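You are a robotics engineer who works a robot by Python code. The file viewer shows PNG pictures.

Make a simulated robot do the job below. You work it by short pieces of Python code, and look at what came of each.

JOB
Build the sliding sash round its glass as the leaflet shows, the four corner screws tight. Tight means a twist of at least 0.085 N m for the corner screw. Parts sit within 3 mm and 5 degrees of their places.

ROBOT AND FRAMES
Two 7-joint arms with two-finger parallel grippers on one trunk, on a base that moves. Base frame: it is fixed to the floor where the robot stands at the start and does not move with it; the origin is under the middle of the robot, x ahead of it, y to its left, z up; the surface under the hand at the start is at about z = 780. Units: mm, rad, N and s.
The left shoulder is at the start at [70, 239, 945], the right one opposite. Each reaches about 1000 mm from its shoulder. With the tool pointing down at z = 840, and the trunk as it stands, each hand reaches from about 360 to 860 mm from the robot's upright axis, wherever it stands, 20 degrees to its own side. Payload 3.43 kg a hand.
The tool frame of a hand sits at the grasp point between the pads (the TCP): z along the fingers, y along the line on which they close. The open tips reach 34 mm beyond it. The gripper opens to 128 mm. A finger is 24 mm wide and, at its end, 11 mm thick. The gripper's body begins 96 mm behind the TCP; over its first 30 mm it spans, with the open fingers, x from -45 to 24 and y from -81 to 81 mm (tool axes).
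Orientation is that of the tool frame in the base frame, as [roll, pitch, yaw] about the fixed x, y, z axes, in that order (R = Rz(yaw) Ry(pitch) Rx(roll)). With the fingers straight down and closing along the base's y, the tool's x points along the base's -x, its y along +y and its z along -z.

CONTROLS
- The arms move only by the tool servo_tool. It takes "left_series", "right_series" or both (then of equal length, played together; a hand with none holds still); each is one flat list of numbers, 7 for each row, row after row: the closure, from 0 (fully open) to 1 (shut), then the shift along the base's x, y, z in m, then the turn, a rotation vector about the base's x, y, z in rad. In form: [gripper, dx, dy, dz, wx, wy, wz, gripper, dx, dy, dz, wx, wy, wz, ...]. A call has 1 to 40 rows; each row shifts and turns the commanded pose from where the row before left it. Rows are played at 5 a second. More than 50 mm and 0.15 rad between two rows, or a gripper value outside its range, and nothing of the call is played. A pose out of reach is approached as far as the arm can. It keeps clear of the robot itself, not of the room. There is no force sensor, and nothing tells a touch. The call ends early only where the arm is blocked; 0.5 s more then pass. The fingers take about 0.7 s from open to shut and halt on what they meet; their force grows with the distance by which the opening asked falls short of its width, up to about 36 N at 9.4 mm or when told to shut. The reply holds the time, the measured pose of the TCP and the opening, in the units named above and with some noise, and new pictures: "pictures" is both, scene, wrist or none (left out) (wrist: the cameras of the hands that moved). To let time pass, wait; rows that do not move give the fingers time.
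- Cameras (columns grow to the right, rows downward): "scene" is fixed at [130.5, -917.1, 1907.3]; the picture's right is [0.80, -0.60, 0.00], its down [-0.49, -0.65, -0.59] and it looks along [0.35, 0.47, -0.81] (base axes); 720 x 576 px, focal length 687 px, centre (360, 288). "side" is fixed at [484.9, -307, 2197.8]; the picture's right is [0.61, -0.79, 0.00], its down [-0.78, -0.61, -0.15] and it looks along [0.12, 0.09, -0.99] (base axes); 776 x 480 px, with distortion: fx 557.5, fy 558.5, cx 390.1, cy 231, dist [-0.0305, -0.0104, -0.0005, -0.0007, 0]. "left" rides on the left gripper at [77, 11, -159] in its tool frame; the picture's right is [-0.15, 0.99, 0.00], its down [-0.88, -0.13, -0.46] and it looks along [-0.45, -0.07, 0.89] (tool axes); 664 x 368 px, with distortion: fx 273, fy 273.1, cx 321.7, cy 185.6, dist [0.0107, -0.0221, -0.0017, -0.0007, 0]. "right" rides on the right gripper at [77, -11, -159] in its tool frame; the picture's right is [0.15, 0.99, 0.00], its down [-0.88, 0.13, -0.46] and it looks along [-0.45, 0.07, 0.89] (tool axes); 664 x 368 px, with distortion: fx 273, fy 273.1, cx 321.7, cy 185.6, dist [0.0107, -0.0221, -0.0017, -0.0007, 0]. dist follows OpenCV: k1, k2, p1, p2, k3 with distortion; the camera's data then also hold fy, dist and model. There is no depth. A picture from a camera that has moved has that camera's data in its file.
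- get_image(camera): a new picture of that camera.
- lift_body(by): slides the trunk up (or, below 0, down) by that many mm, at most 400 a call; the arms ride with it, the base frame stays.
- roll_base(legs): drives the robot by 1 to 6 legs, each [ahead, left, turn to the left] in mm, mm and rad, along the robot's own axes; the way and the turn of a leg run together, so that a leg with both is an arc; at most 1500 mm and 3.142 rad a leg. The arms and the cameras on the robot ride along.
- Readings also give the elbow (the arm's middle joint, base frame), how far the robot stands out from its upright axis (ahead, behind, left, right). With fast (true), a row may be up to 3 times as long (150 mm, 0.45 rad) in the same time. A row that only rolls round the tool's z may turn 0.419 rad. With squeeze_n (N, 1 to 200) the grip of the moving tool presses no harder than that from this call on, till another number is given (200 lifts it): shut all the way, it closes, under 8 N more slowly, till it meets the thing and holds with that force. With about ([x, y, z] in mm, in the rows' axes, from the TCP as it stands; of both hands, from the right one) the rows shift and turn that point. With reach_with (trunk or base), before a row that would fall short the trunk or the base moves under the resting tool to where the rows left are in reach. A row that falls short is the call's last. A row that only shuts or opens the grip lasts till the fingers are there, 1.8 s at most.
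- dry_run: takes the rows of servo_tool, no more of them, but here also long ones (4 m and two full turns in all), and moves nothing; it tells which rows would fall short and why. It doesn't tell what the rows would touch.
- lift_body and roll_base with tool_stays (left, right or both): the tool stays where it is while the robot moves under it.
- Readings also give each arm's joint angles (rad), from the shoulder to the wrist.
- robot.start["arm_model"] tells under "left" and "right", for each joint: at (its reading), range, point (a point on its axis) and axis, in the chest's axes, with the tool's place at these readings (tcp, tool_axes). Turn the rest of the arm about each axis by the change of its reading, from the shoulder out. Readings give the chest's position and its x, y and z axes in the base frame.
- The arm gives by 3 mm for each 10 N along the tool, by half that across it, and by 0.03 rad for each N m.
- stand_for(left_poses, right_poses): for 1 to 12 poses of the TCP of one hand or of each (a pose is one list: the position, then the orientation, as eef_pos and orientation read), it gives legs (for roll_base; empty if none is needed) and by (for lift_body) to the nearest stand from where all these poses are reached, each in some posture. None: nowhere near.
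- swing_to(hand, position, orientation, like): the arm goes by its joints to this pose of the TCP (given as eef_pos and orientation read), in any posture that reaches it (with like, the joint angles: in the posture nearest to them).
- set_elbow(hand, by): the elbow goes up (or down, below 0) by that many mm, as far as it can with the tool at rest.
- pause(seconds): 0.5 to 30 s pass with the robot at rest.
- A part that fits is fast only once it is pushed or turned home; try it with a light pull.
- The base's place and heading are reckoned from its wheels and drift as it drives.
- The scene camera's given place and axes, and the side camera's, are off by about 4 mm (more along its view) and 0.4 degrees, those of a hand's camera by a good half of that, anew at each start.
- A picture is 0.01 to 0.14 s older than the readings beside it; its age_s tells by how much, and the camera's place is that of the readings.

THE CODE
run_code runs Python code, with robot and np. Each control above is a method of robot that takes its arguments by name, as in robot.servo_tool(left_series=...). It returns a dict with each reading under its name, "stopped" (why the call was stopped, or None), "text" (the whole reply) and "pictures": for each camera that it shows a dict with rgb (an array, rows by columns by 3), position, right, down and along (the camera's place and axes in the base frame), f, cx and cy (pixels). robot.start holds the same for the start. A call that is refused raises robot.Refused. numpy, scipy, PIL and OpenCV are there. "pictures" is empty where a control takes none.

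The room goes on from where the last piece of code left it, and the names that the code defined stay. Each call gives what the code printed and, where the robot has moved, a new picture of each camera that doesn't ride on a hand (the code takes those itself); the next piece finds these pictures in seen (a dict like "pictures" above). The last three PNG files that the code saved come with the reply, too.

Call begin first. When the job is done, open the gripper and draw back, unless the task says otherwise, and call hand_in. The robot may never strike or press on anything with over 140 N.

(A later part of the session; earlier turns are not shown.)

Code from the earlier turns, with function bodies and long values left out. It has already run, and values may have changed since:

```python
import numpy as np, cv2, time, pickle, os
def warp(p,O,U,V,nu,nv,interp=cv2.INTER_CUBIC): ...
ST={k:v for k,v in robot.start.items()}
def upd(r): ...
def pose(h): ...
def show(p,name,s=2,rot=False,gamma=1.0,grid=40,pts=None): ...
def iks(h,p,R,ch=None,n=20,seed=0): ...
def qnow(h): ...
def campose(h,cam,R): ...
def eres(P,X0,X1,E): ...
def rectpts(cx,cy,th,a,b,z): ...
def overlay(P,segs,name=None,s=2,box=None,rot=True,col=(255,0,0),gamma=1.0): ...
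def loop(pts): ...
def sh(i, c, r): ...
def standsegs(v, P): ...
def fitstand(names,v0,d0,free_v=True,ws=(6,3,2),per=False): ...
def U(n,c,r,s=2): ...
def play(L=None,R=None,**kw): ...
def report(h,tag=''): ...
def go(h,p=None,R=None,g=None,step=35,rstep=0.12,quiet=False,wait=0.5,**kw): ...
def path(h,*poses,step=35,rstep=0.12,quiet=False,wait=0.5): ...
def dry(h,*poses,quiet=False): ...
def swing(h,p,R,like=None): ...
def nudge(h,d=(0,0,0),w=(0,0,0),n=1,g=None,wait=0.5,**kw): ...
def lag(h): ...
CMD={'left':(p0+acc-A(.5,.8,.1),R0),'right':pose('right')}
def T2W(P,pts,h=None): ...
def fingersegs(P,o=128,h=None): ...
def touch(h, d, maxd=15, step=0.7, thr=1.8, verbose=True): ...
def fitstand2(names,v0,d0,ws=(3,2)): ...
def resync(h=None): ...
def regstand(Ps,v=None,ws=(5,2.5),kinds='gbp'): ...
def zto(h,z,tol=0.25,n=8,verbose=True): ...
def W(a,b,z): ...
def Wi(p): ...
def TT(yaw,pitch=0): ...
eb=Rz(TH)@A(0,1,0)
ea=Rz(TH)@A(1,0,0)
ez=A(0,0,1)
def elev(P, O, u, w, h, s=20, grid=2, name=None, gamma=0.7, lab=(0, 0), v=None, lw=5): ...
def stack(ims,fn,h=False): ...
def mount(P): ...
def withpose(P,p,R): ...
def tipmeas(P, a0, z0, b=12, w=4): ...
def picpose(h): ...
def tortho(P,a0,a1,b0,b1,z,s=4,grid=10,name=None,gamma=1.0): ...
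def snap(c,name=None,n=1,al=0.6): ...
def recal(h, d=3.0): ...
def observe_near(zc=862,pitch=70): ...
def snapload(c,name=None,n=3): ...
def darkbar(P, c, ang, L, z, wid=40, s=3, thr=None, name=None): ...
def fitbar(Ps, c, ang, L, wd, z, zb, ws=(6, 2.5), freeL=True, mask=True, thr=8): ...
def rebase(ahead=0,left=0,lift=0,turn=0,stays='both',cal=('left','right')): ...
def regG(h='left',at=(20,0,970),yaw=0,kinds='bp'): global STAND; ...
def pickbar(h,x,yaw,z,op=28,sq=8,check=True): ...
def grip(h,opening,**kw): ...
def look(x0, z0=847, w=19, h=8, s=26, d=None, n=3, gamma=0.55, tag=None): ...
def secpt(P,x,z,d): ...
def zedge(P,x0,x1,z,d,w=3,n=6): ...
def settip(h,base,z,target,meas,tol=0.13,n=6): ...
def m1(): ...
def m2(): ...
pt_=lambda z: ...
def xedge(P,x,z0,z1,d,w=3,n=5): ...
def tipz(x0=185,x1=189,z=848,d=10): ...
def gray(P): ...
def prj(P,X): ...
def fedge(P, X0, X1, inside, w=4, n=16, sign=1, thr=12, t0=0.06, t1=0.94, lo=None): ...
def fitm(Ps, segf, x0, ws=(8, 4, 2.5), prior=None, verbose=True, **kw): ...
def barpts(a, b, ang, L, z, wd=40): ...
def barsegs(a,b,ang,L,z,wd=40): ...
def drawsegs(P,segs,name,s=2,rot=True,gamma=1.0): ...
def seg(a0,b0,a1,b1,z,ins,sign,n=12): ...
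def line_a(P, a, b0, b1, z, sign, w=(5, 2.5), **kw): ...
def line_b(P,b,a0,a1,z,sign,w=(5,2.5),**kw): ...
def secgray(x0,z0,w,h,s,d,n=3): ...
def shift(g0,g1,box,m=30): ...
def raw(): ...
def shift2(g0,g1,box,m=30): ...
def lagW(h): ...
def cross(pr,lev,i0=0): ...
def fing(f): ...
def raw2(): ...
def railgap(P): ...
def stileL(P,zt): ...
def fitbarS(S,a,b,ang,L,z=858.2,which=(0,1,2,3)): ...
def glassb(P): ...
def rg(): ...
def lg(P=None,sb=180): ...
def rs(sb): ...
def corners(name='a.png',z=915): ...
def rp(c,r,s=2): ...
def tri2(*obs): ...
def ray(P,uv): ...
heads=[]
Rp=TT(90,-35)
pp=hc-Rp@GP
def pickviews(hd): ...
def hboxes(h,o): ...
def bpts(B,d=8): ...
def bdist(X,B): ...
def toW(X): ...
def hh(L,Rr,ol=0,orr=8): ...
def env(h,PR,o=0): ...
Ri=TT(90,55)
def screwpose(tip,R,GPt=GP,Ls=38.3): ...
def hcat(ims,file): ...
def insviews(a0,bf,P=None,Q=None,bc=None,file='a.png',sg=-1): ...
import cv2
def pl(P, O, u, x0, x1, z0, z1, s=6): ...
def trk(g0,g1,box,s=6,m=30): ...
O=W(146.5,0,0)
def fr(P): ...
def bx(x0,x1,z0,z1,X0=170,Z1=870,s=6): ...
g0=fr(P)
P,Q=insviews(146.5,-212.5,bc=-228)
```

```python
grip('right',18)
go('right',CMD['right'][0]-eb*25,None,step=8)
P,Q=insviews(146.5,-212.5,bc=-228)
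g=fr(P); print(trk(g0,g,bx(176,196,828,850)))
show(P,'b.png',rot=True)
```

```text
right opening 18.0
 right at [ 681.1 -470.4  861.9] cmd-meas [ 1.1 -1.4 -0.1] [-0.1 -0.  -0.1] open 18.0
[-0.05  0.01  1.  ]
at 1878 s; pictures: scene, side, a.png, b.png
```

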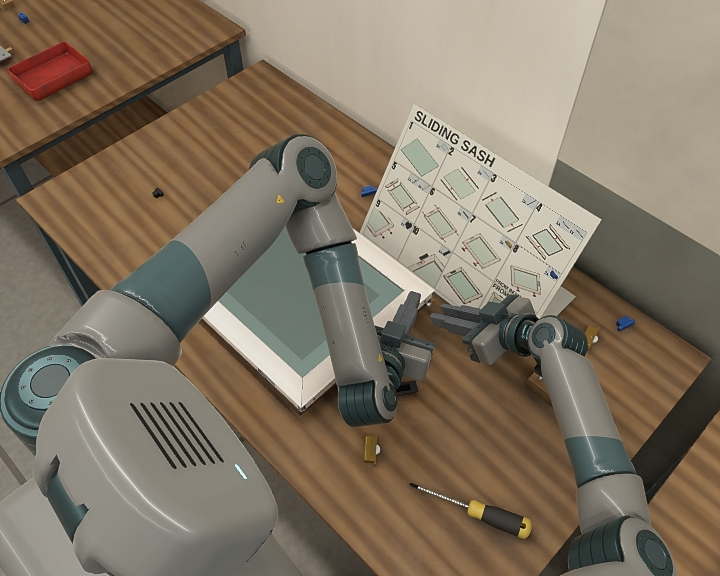

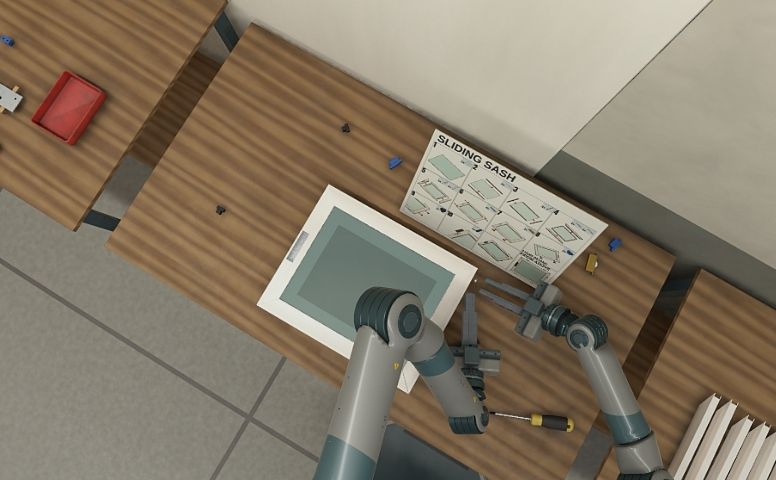

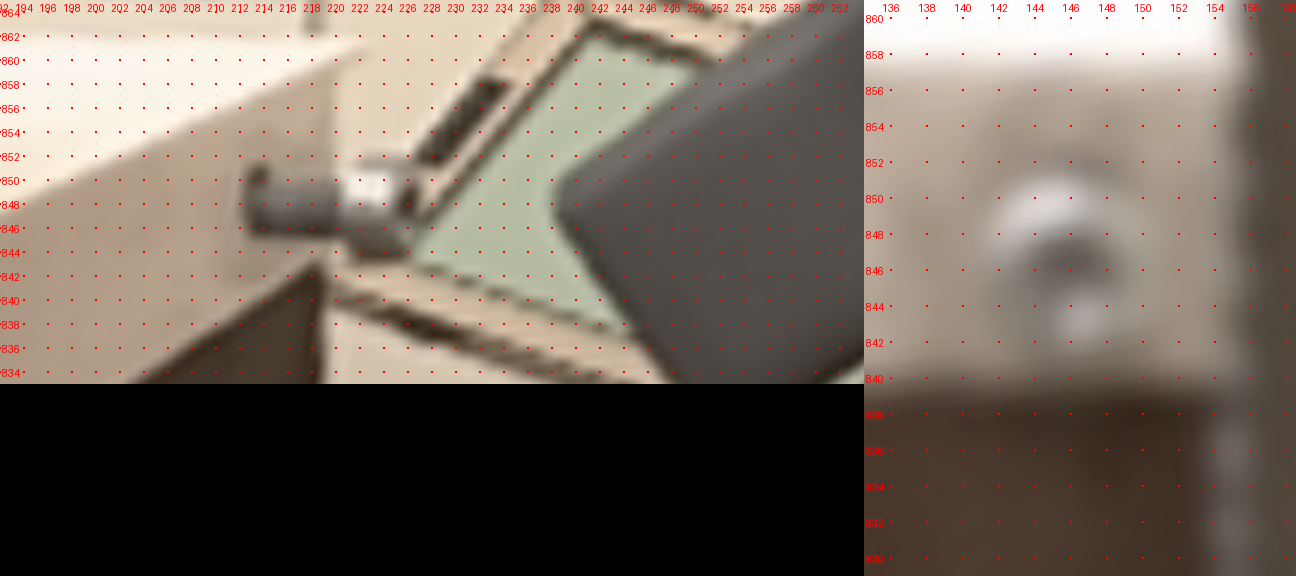

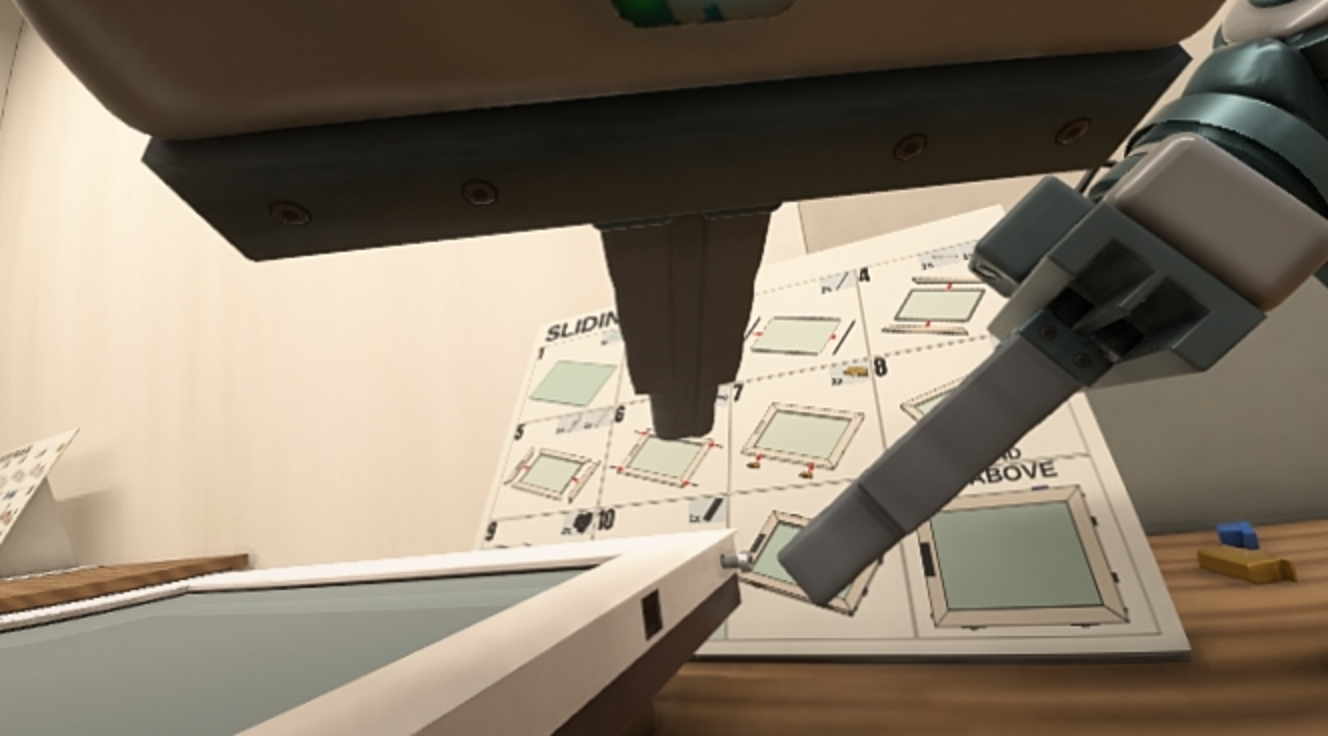

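```python
grip('right',0)
go('right',CMD['right'][0]+eb*12-ez*0.7,None,step=6)
for i in range(10):
    nudge('right',eb*1.0); P=snap('left','l',n=2); g=fr(P)
    t=trk(g0,g,bx(176,196,828,850))
    print(Wi(CMD['right'][0]).round(1),lagW('right'),'pocket',t)
    if i in (3,6): insviews(146.5,-212.5,P=P,bc=-228,file='b.png' if i==3 else 'c.png')
    if np.hypot(t[0],t[1])>0.15: break
P,Q=insviews(146.5,-212.5,bc=-228)
```

```text
right opening 0.0
 right at [ 680.8 -459.3  861.8] cmd-meas [-0.2 -0.6 -0.7] [-0.1 -0.1 -0.2] open 0.0
[ 145.  -264.4  861.1] [ 0.5 -1.7  0.2] pocket [-0.04 -0.02  1.  ]
[ 145.  -263.4  861.1] [ 1.4 -1.5 -0.4] pocket [-0.04 -0.01  1.  ]
[ 145.  -262.4  861.1] [ 0.6 -1.   0.6] pocket [-0.06 -0.    1.  ]
[ 145.  -261.4  861.1] [ 0.6 -0.2 -0.6] pocket [-0.03 -0.03  1.  ]
[ 145.  -260.4  861.1] [ 0.5  0.9 -0.6] pocket [-0.05 -0.03  1.  ]
[ 145.  -259.4  861.1] [-0.2 -1.2 -0.1] pocket [-0.15 -0.12  1.  ]
at 1888 s; pictures: scene, side, b.png, a.png
```

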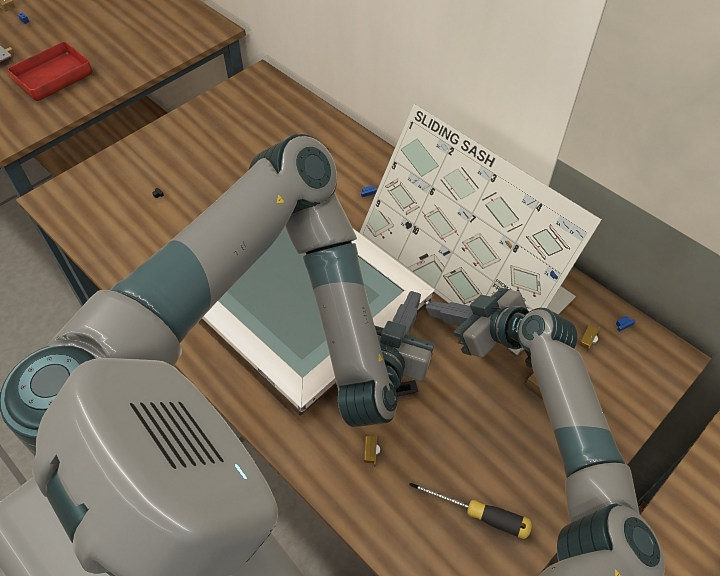

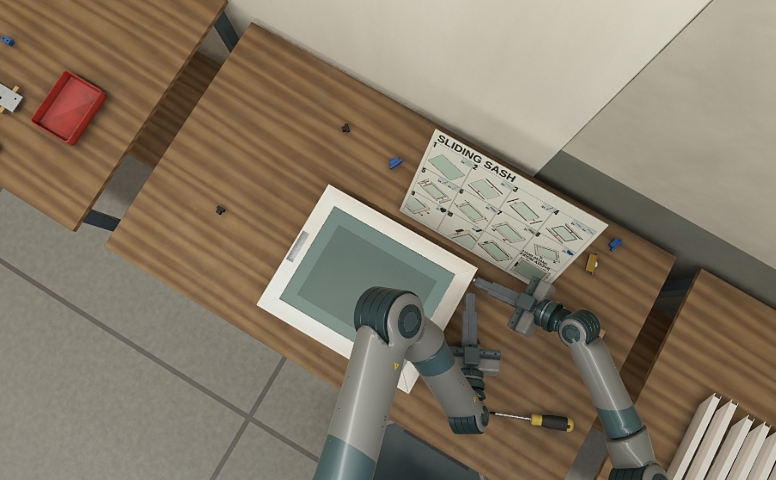

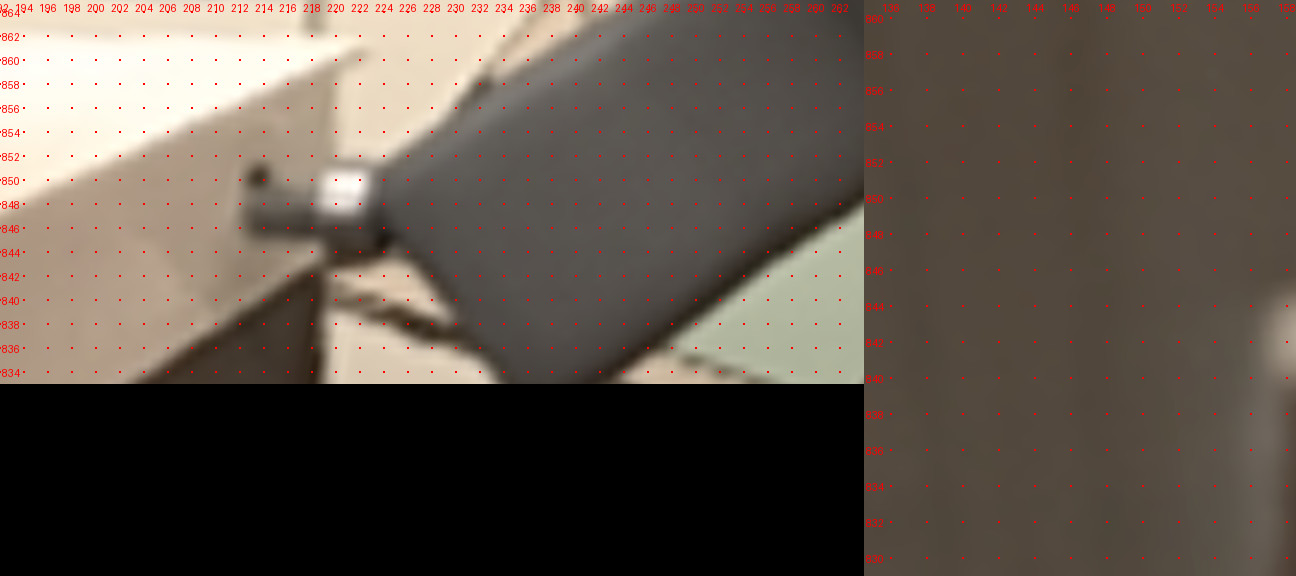

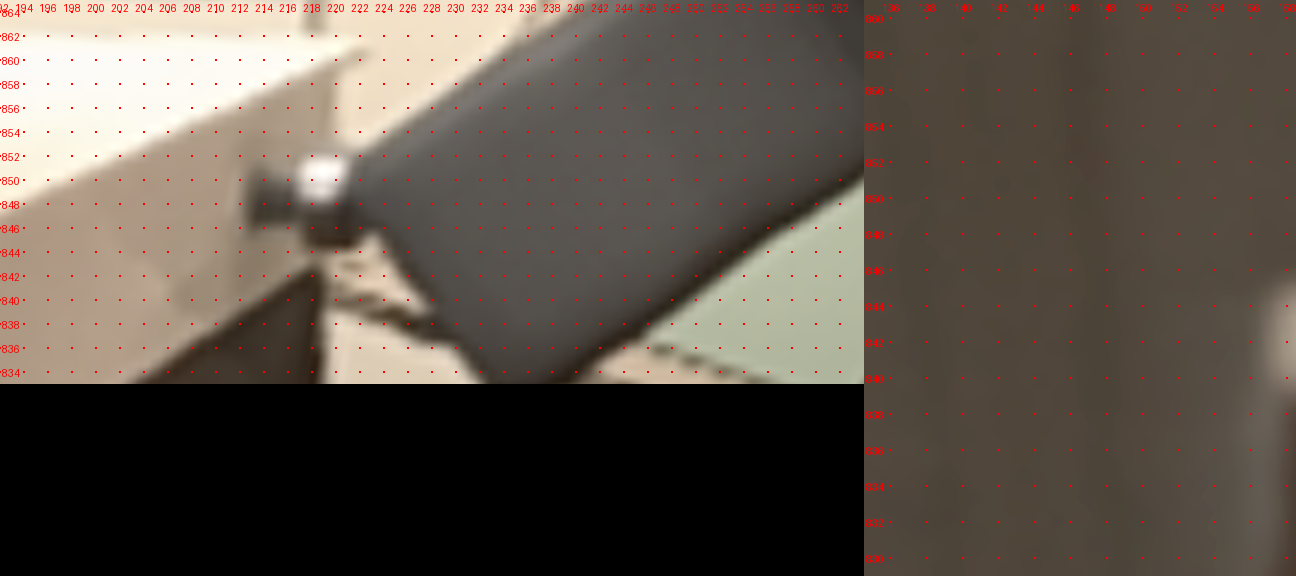

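```python
nudge('right',eb*1.0); P=snap('left','l',n=3); g=fr(P)
print(Wi(CMD['right'][0]).round(1),lagW('right'),'pocket',trk(g0,g,bx(176,196,828,850)))
insviews(146.5,-212.5,P=P,bc=-228,file='b.png')
go('right',CMD['right'][0]-eb*22,None,step=6); grip('right',30)
P,Q=insviews(146.5,-212.5,bc=-228); print('pocket',trk(g0,fr(P),bx(176,196,828,850)))
```

```text
[ 145.  -258.4  861.1] [-0.3 -0.1  0. ] pocket [-0.02 -0.04  1.  ]
 right at [ 682.9 -475.5  861.9] cmd-meas [-0.3  0.8 -0.8] [-0.1 -0.1  0.1] open 0.0
right opening 30.2
pocket [-0.05 -0.01  1.  ]
at 1892 s; pictures: scene, side, b.png, a.png
```

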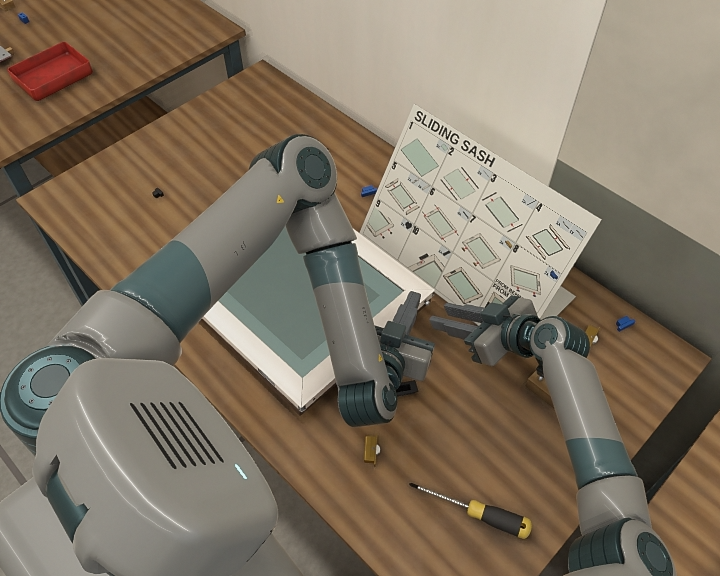

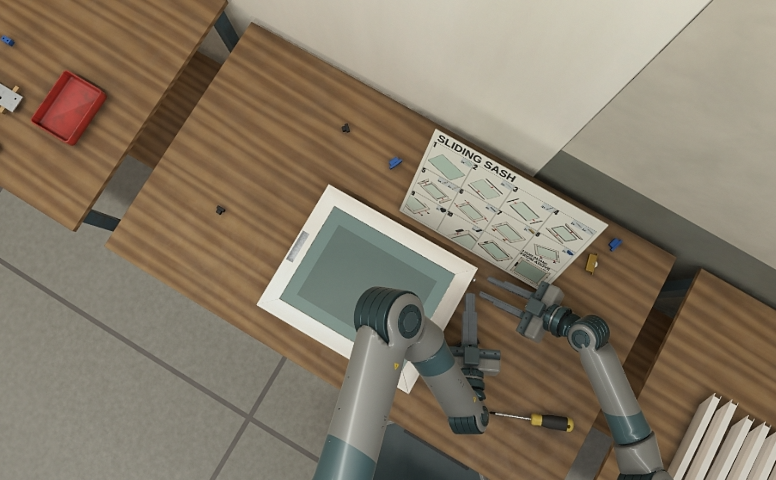

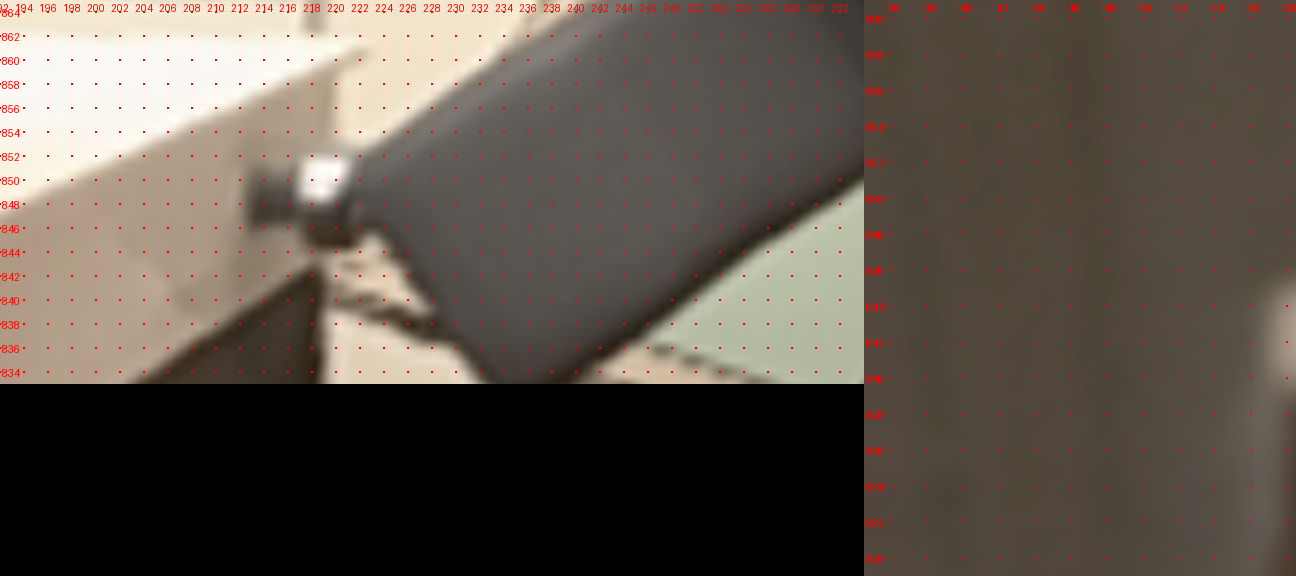

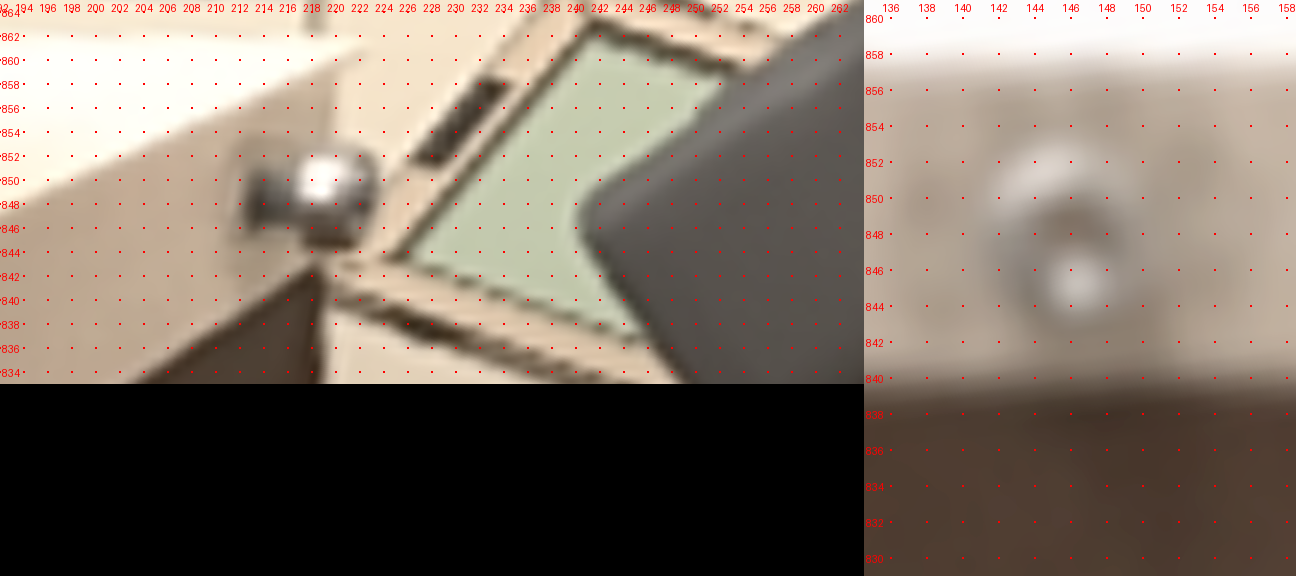

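```python
REF1=dict(ins_cmd=W(145,-281,861.8))
grip('right',20)
pp2=pp+ez*0.5-eb*0.5+(heads[2]-heads[3])
wp=[(W(147,-330,900),Ri),(W(147,-380,930),Ri),(W(150,-440,950),TT(90,20)),(W(175,-490,930),TT(90,-20)),(pp2+ez*25,Rp)]
for q in wp: print(hh(CMD['left'],q,orr=20),env('right',q,20))
print(env('right',(pp2,Rp),20))
if dry('right',*wp):
    path('right',*wp); go('right',pp2+ez*10,Rp,step=8)
def topview(h,hd,file='a.png'):
    w=Wi(hd); Q=snap(h,h[0],n=3)
    I2=tortho(Q,w[0]-22,w[0]+22,w[1]-20,w[1]+20,w[2],s=14,grid=4).rotate(90,expand=True); I2.save(file); return Q
Q=topview('right',heads[2])
```

```text
right opening 20.1
50.0 {'table': 90, 'sash': 89, 'block': 67, 'leaf': 74}
91.2 {'table': 120, 'sash': 147, 'block': 97, 'leaf': 90}
101.0 {'table': 134, 'sash': 215, 'block': 87, 'leaf': 999}
84.9 {'table': 114, 'sash': 250, 'block': 67, 'leaf': 81}
64.8 {'table': 61, 'sash': 204, 'block': 14, 'leaf': 30}
{'table': 36, 'sash': 189, 'block': 0, 'leaf': 17}
7 rows: every row is in reach
 right at [ 751.7 -695.3  876.6] cmd-meas [ 1.9 -0.7 -0.7] [-0.2  0.1 -0.2] open 20.1
 right at [ 753.9 -696.   863.1] cmd-meas [-0.3 -0.  -2.2] [-0.1  0.1 -0.2] open 20.1
at 1900 s; pictures: scene, side, a.png
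```

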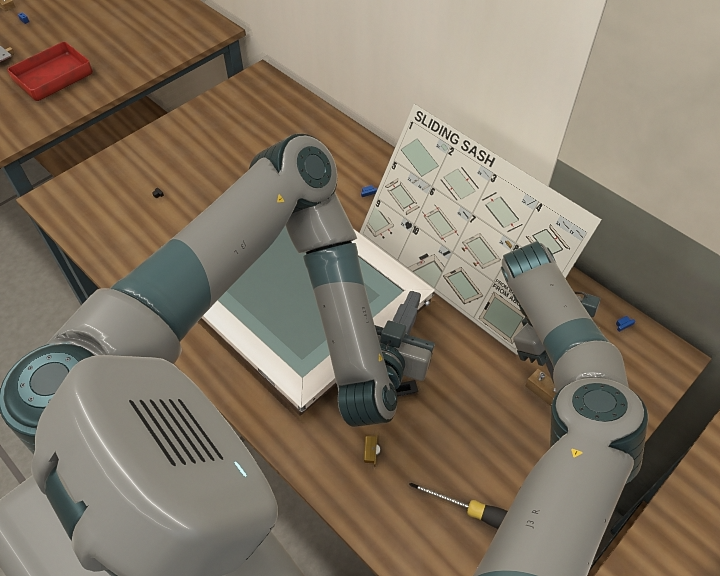

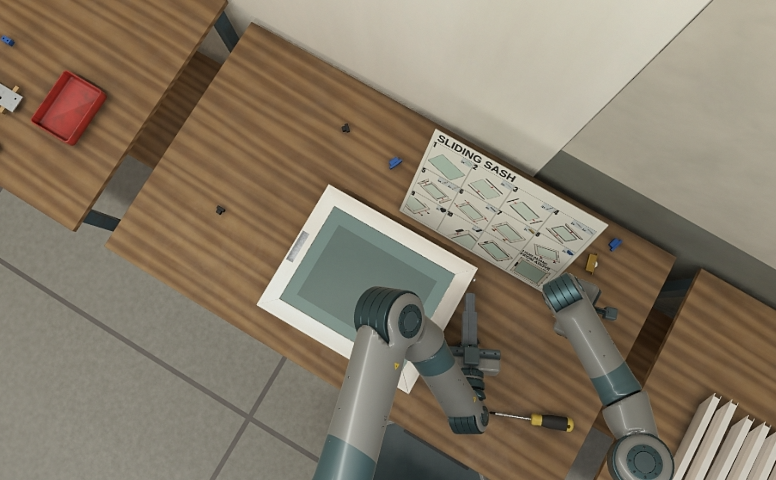

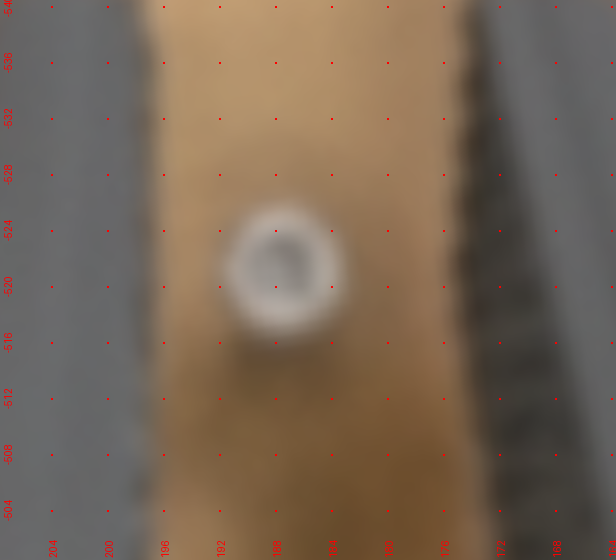

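```python
go('right',pp2+ea*0.8,Rp,step=6)
Q=topview('right',heads[2]); print(Wi(pose('right')[0]))
```

```text
right at [ 752.5 -693.3  852.2] cmd-meas [ 1.9 -2.6 -1.3] [-0.2  0.1 -0.2] open 20.1
[ 185.024 -506.356  852.2  ]
at 1901 s; pictures: scene, side, a.png
```

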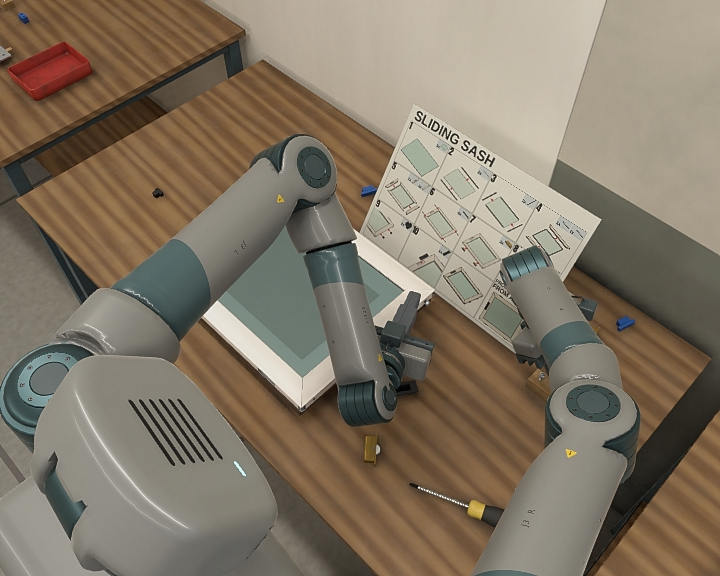

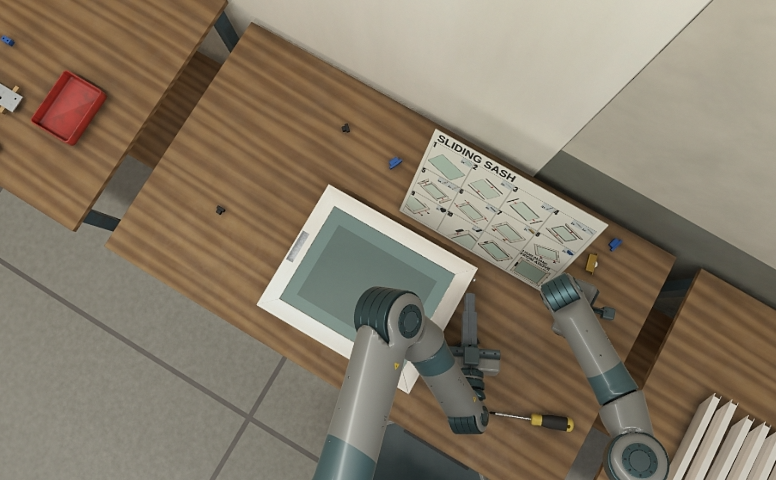

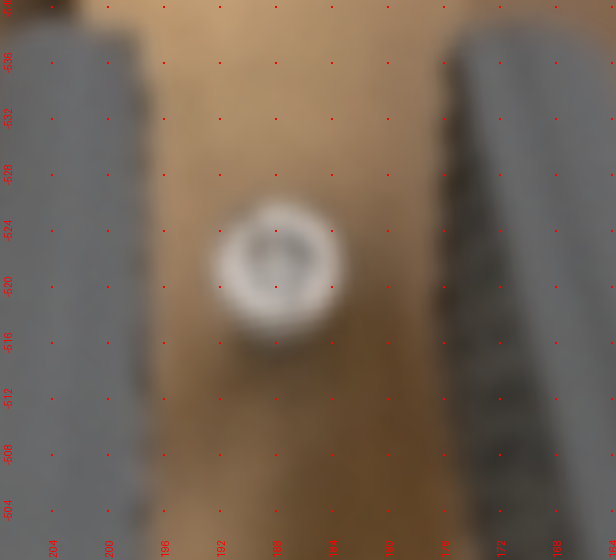

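```python
P=snap('left','l',n=2); show(P,'b.png',rot=True)
g=fr(P); print('leaflet shift',trk(g0,g,bx(226,240,850,866)))
nudge('right',ea*1.0); print(lagW('right'))
Q=topview('right',heads[2])
```

```text
leaflet shift [0.21 0.1  0.97]
[ 1.9 -0.8 -1.4]
at 1902 s; pictures: scene, side, b.png, a.png
```

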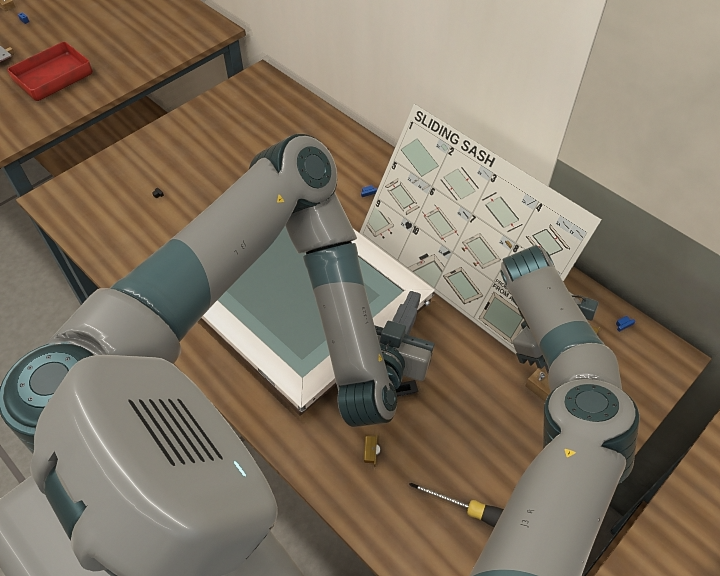

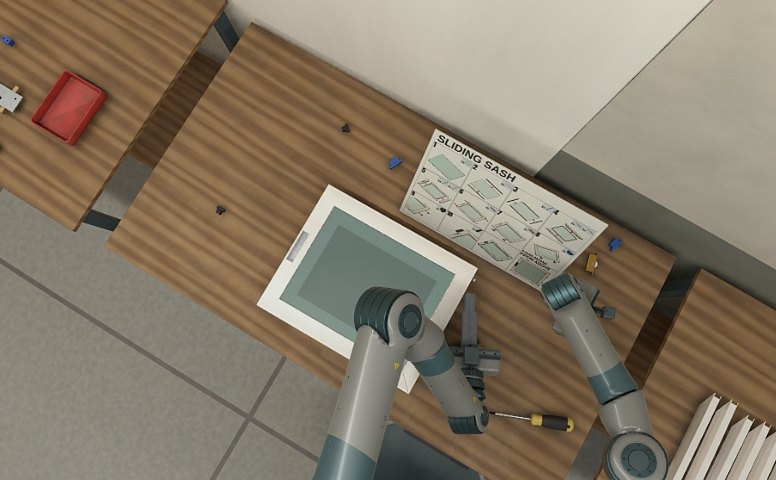

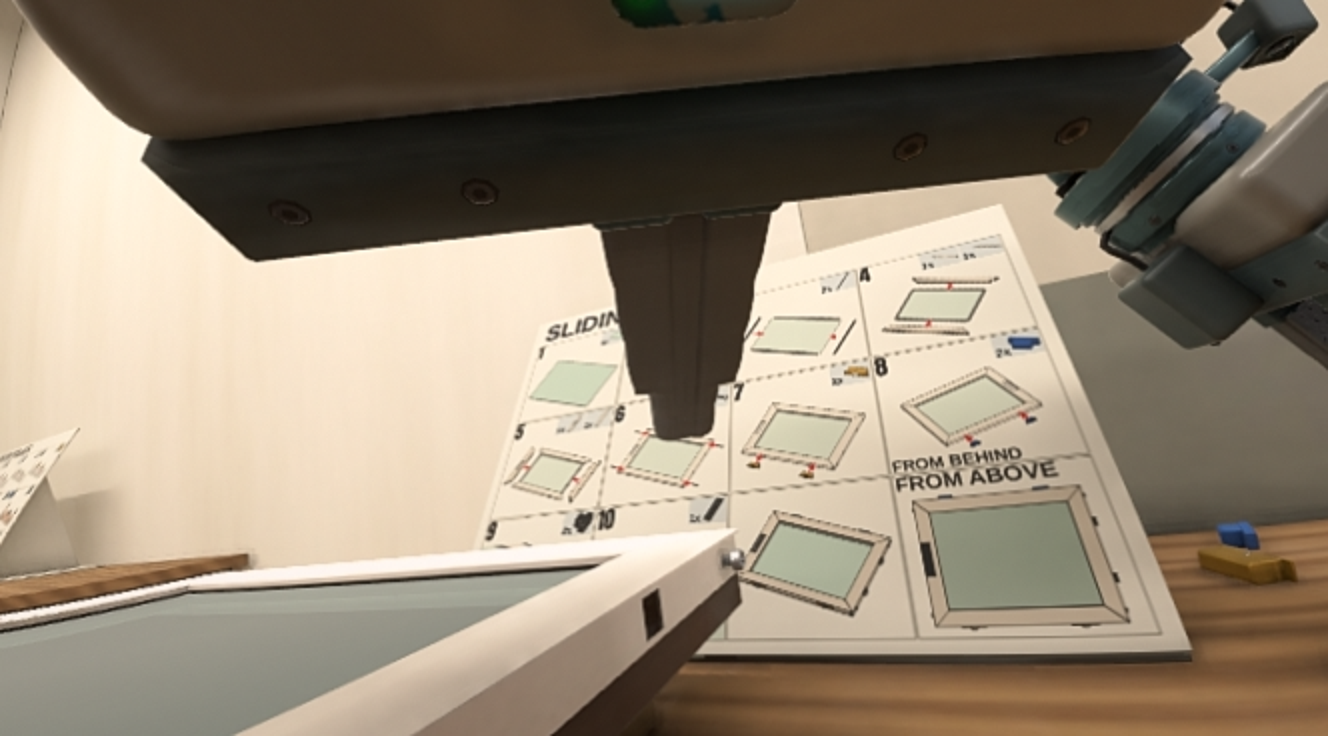

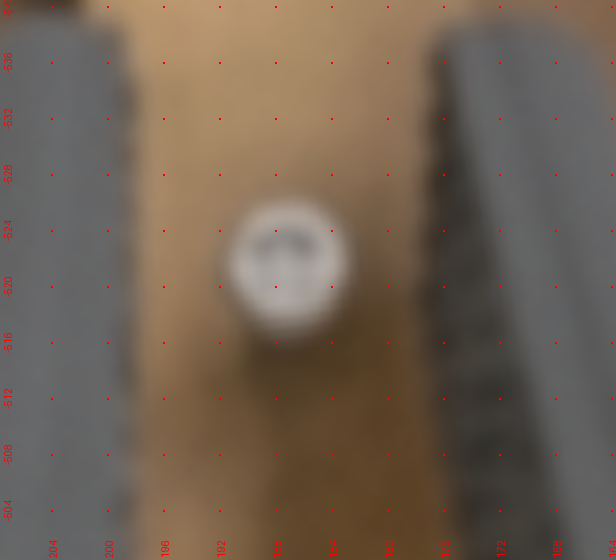

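```python
nudge('right',-ez*1.0)
grip('right',12); grip('right',0,squeeze_n=25)
for i in range(2): nudge('right',ez*5); print(lagW('right'), ST['right_opening'])
go('right',CMD['right'][0]+ez*32,Rp,step=6)
Q=snap('right','r',n=2); show(Q,'c.png',rot=True)
wp=[(W(170,-500,950),TT(90,-15)),(W(120,-480,960),TT(90,20)),(W(60,-480,960),Ri)]
for q in wp: print(hh(CMD['left'],q),env('right',q,8))
if ST['right_opening']>6 and dry('right',*wp): path('right',*wp)
# candidates for the near hole
ch0=np.array(ST['chest position']); print(ch0)
Rn=screwpose(W(-143,-212,849),Ri); Rn2=screwpose(W(-143,-182,849),Ri)
Ln=campose('left',W(-143-236,-300,900),TT(25,72))
for back in (120,180,240,300):
  for dz in (0,-100):
    ch=ch0-ea*back+ez*dz
    print(back,dz,len(iks('left',*Ln,ch=ch)),len(iks('right',*Rn,ch=ch)))
```

```text
right opening 12.2
right opening 8.2
[ 0.7 -1.3 -2.1] 8.2
[ 1.  -0.8 -1.1] 8.2
 right at [ 754.1 -694.9  892.3] cmd-meas [ 1.2 -0.9 -0.4] [-0.  -0.1 -0. ] open 8.2
104.0 {'table': 134, 'sash': 280, 'block': 87, 'leaf': 999}
120.5 {'table': 144, 'sash': 256, 'block': 102, 'leaf': 999}
92.2 {'table': 150, 'sash': 251, 'block': 139, 'leaf': 999}
5 rows: every row is in reach
 right at [ 624.8 -682.7  960.4] cmd-meas [ 0.3 -1.2 -0.4] [-0.  -0.1  0.1] open 8.2
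[  44.3 -720.5 1242.3]
Traceback (most recent call last):
  File "code222", line 16, in <module>
    print(back,dz,len(iks('left',*Ln,ch=ch)),len(iks('right',*Rn,ch=ch)))
                      ~~~^^^^^^^^^^^^^^^^^^
ValueError: The truth value of an array with more than one element is ambiguous. Use a.any() or a.all()
at 1915 s; pictures: scene, side, c.png
```

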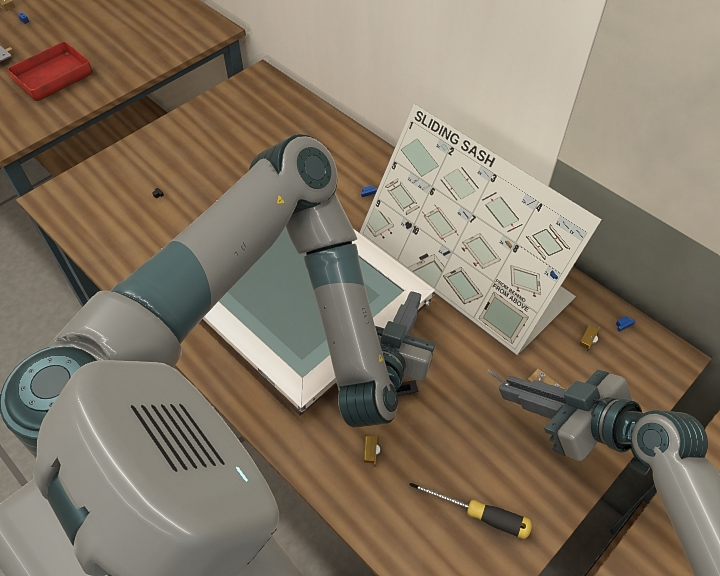

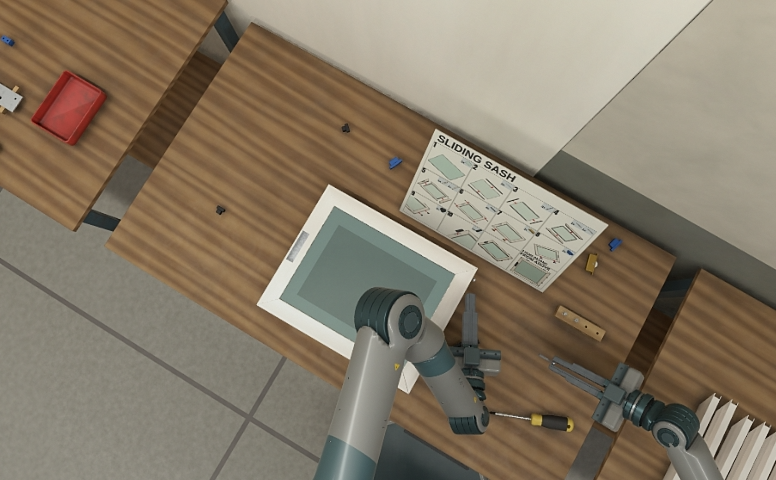

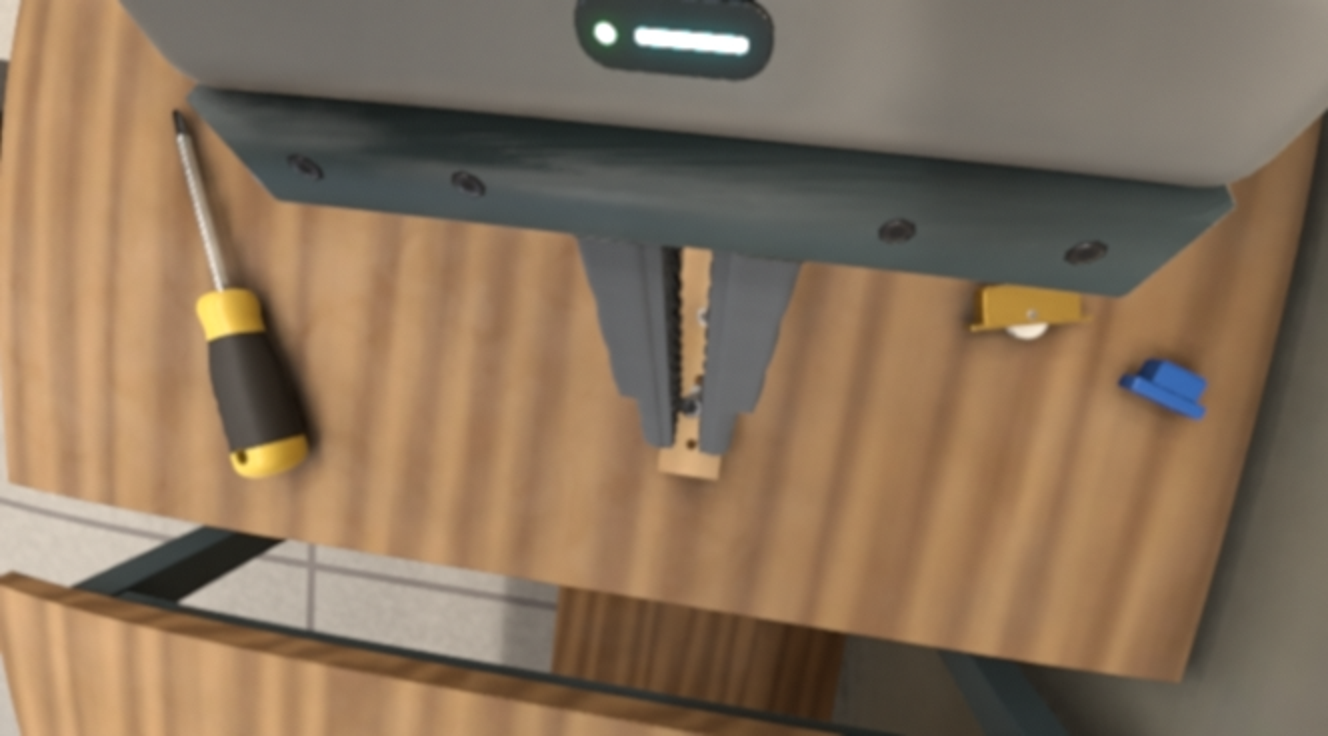

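```python
print(ST['stands out'])
t0=ST['t']; r=upd(robot.roll_base(legs=[[-140,0,0]])); print(r['stopped'],ST['t']-t0,ST['robot x, y, heading'])
if r['stopped'] is None:
    t0=ST['t']; r=upd(robot.roll_base(legs=[[-145,0,0]])); print(r['stopped'],ST['t']-t0,ST['robot x, y, heading'])
resync(); print(Wi(pose('left')[0]),Wi(pose('right')[0]))
P=snap('left','l',n=3); show(P,'b.png',rot=True)
```

```text
[650.0, 299.0, 434.0, 577.0]
None 2.0 [-97.1, -741.4, 0.123]
None 2.0 [-238.1, -756.7, 0.128]
[-209.905 -231.463  924.7  ] [-221.841 -472.739  960.6  ]
at 1920 s; pictures: scene, side, b.png
```

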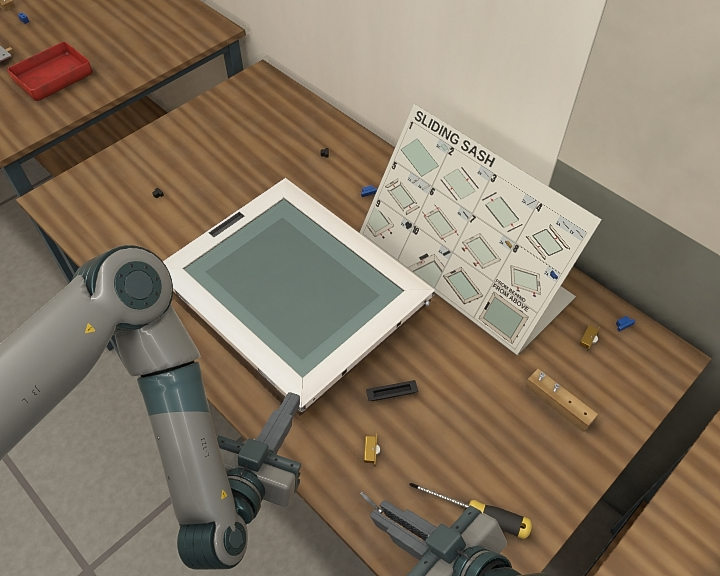

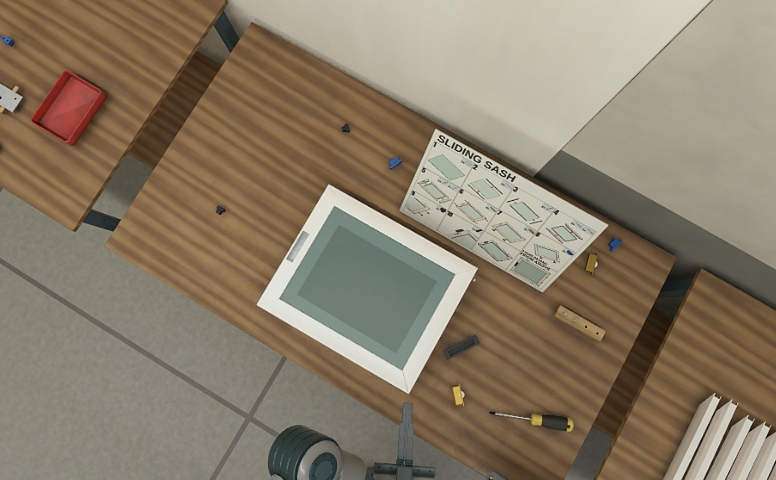

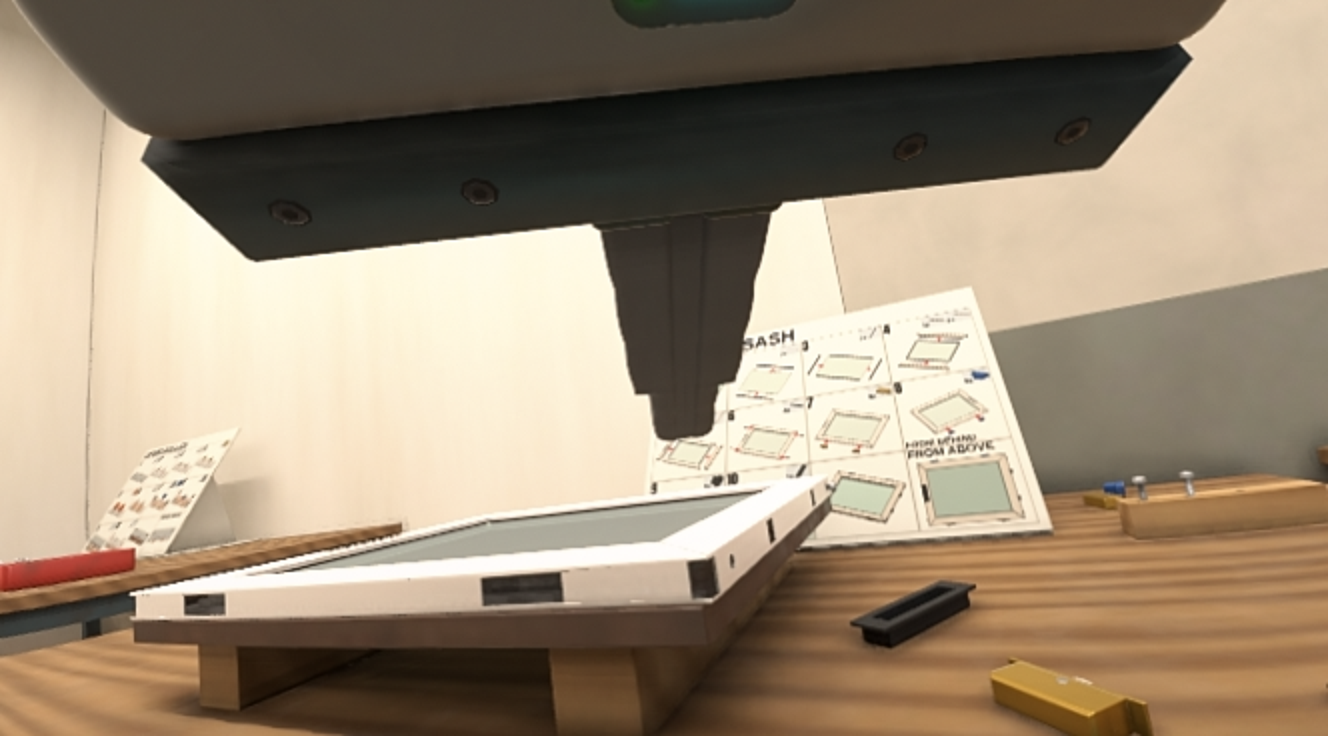

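```python
recal('right')
st=screwpose(W(-143,-243,849),Ri)
wp=[(W(-143,-380,930),Ri),(st[0]+ez*20,Ri),st]
for q in wp: print(hh(CMD['left'],q),env('right',q,8))
if dry('right',*wp):
    path('right',*wp[:-1]); go('right',*st,step=10)
    P,Q=insviews(-143,-212.5)
```

```text
right cmd offset [-0.22  1.31 -0.28] [ 0.05  0.01 -0.03] sd [0.45 0.3  0.51] [0.01 0.01 0.02]
90.0 {'table': 120, 'sash': 147, 'block': 265, 'leaf': 343}
33.4 {'table': 71, 'sash': 62, 'block': 243, 'leaf': 302}
36.9 {'table': 51, 'sash': 61, 'block': 236, 'leaf': 291}
4 rows: every row is in reach
 right at [ 402.2 -540.6  881.4] cmd-meas [-1.4  0.1 -0.6] [ 0.1 -0.   0.1] open 8.2
 right at [ 402.5 -540.8  860.4] cmd-meas [-1.7  0.3  0.4] [ 0.1 -0.1  0. ] open 8.2
at 1931 s; pictures: scene, side, a.png
```

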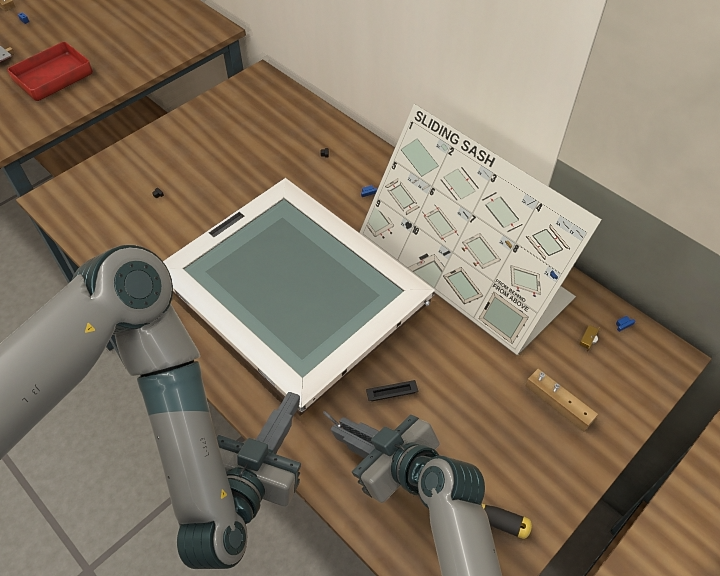

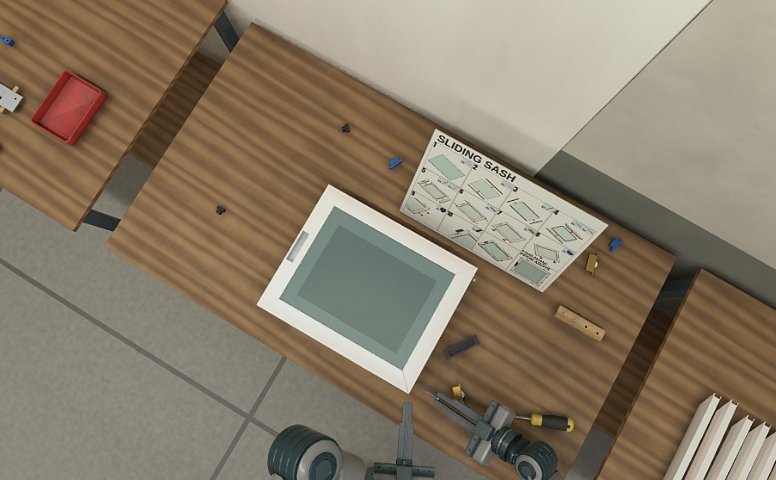

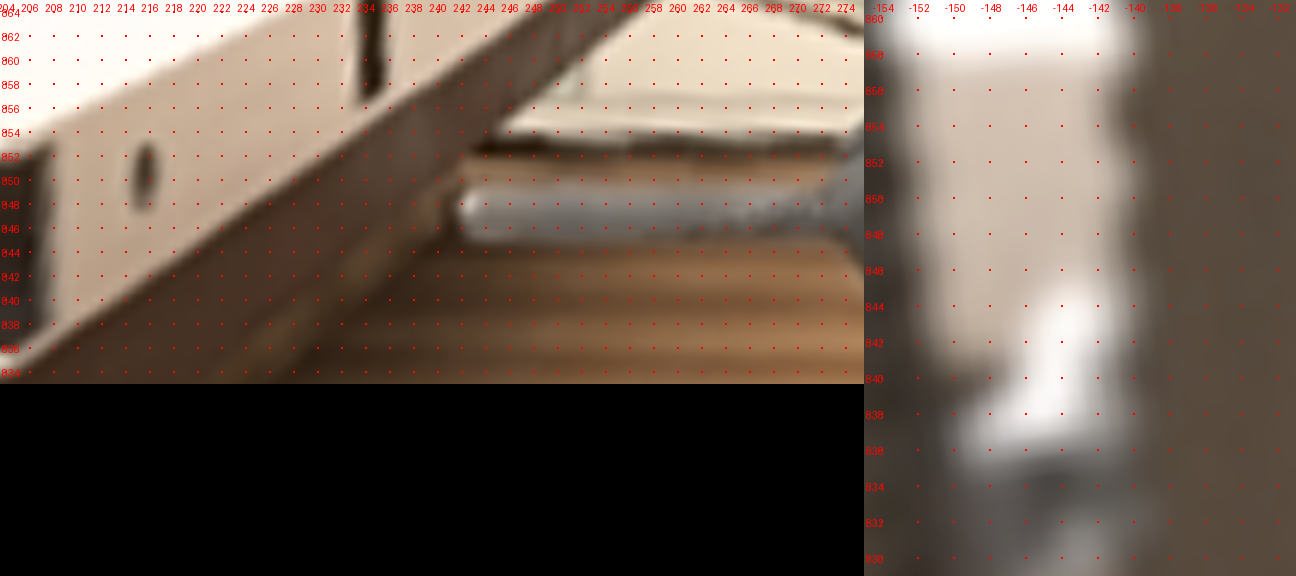

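```python
go('right',CMD['right'][0]+ea*6+ez*0.8,None,step=6)
P,Q=insviews(-136.5,-212.5)
```

```text
right at [ 406.1 -538.2  861.5] cmd-meas [ 0.7 -1.5  0.1] [ 0.1 -0.1  0. ] open 8.2
at 1932 s; pictures: scene, side, a.png
```

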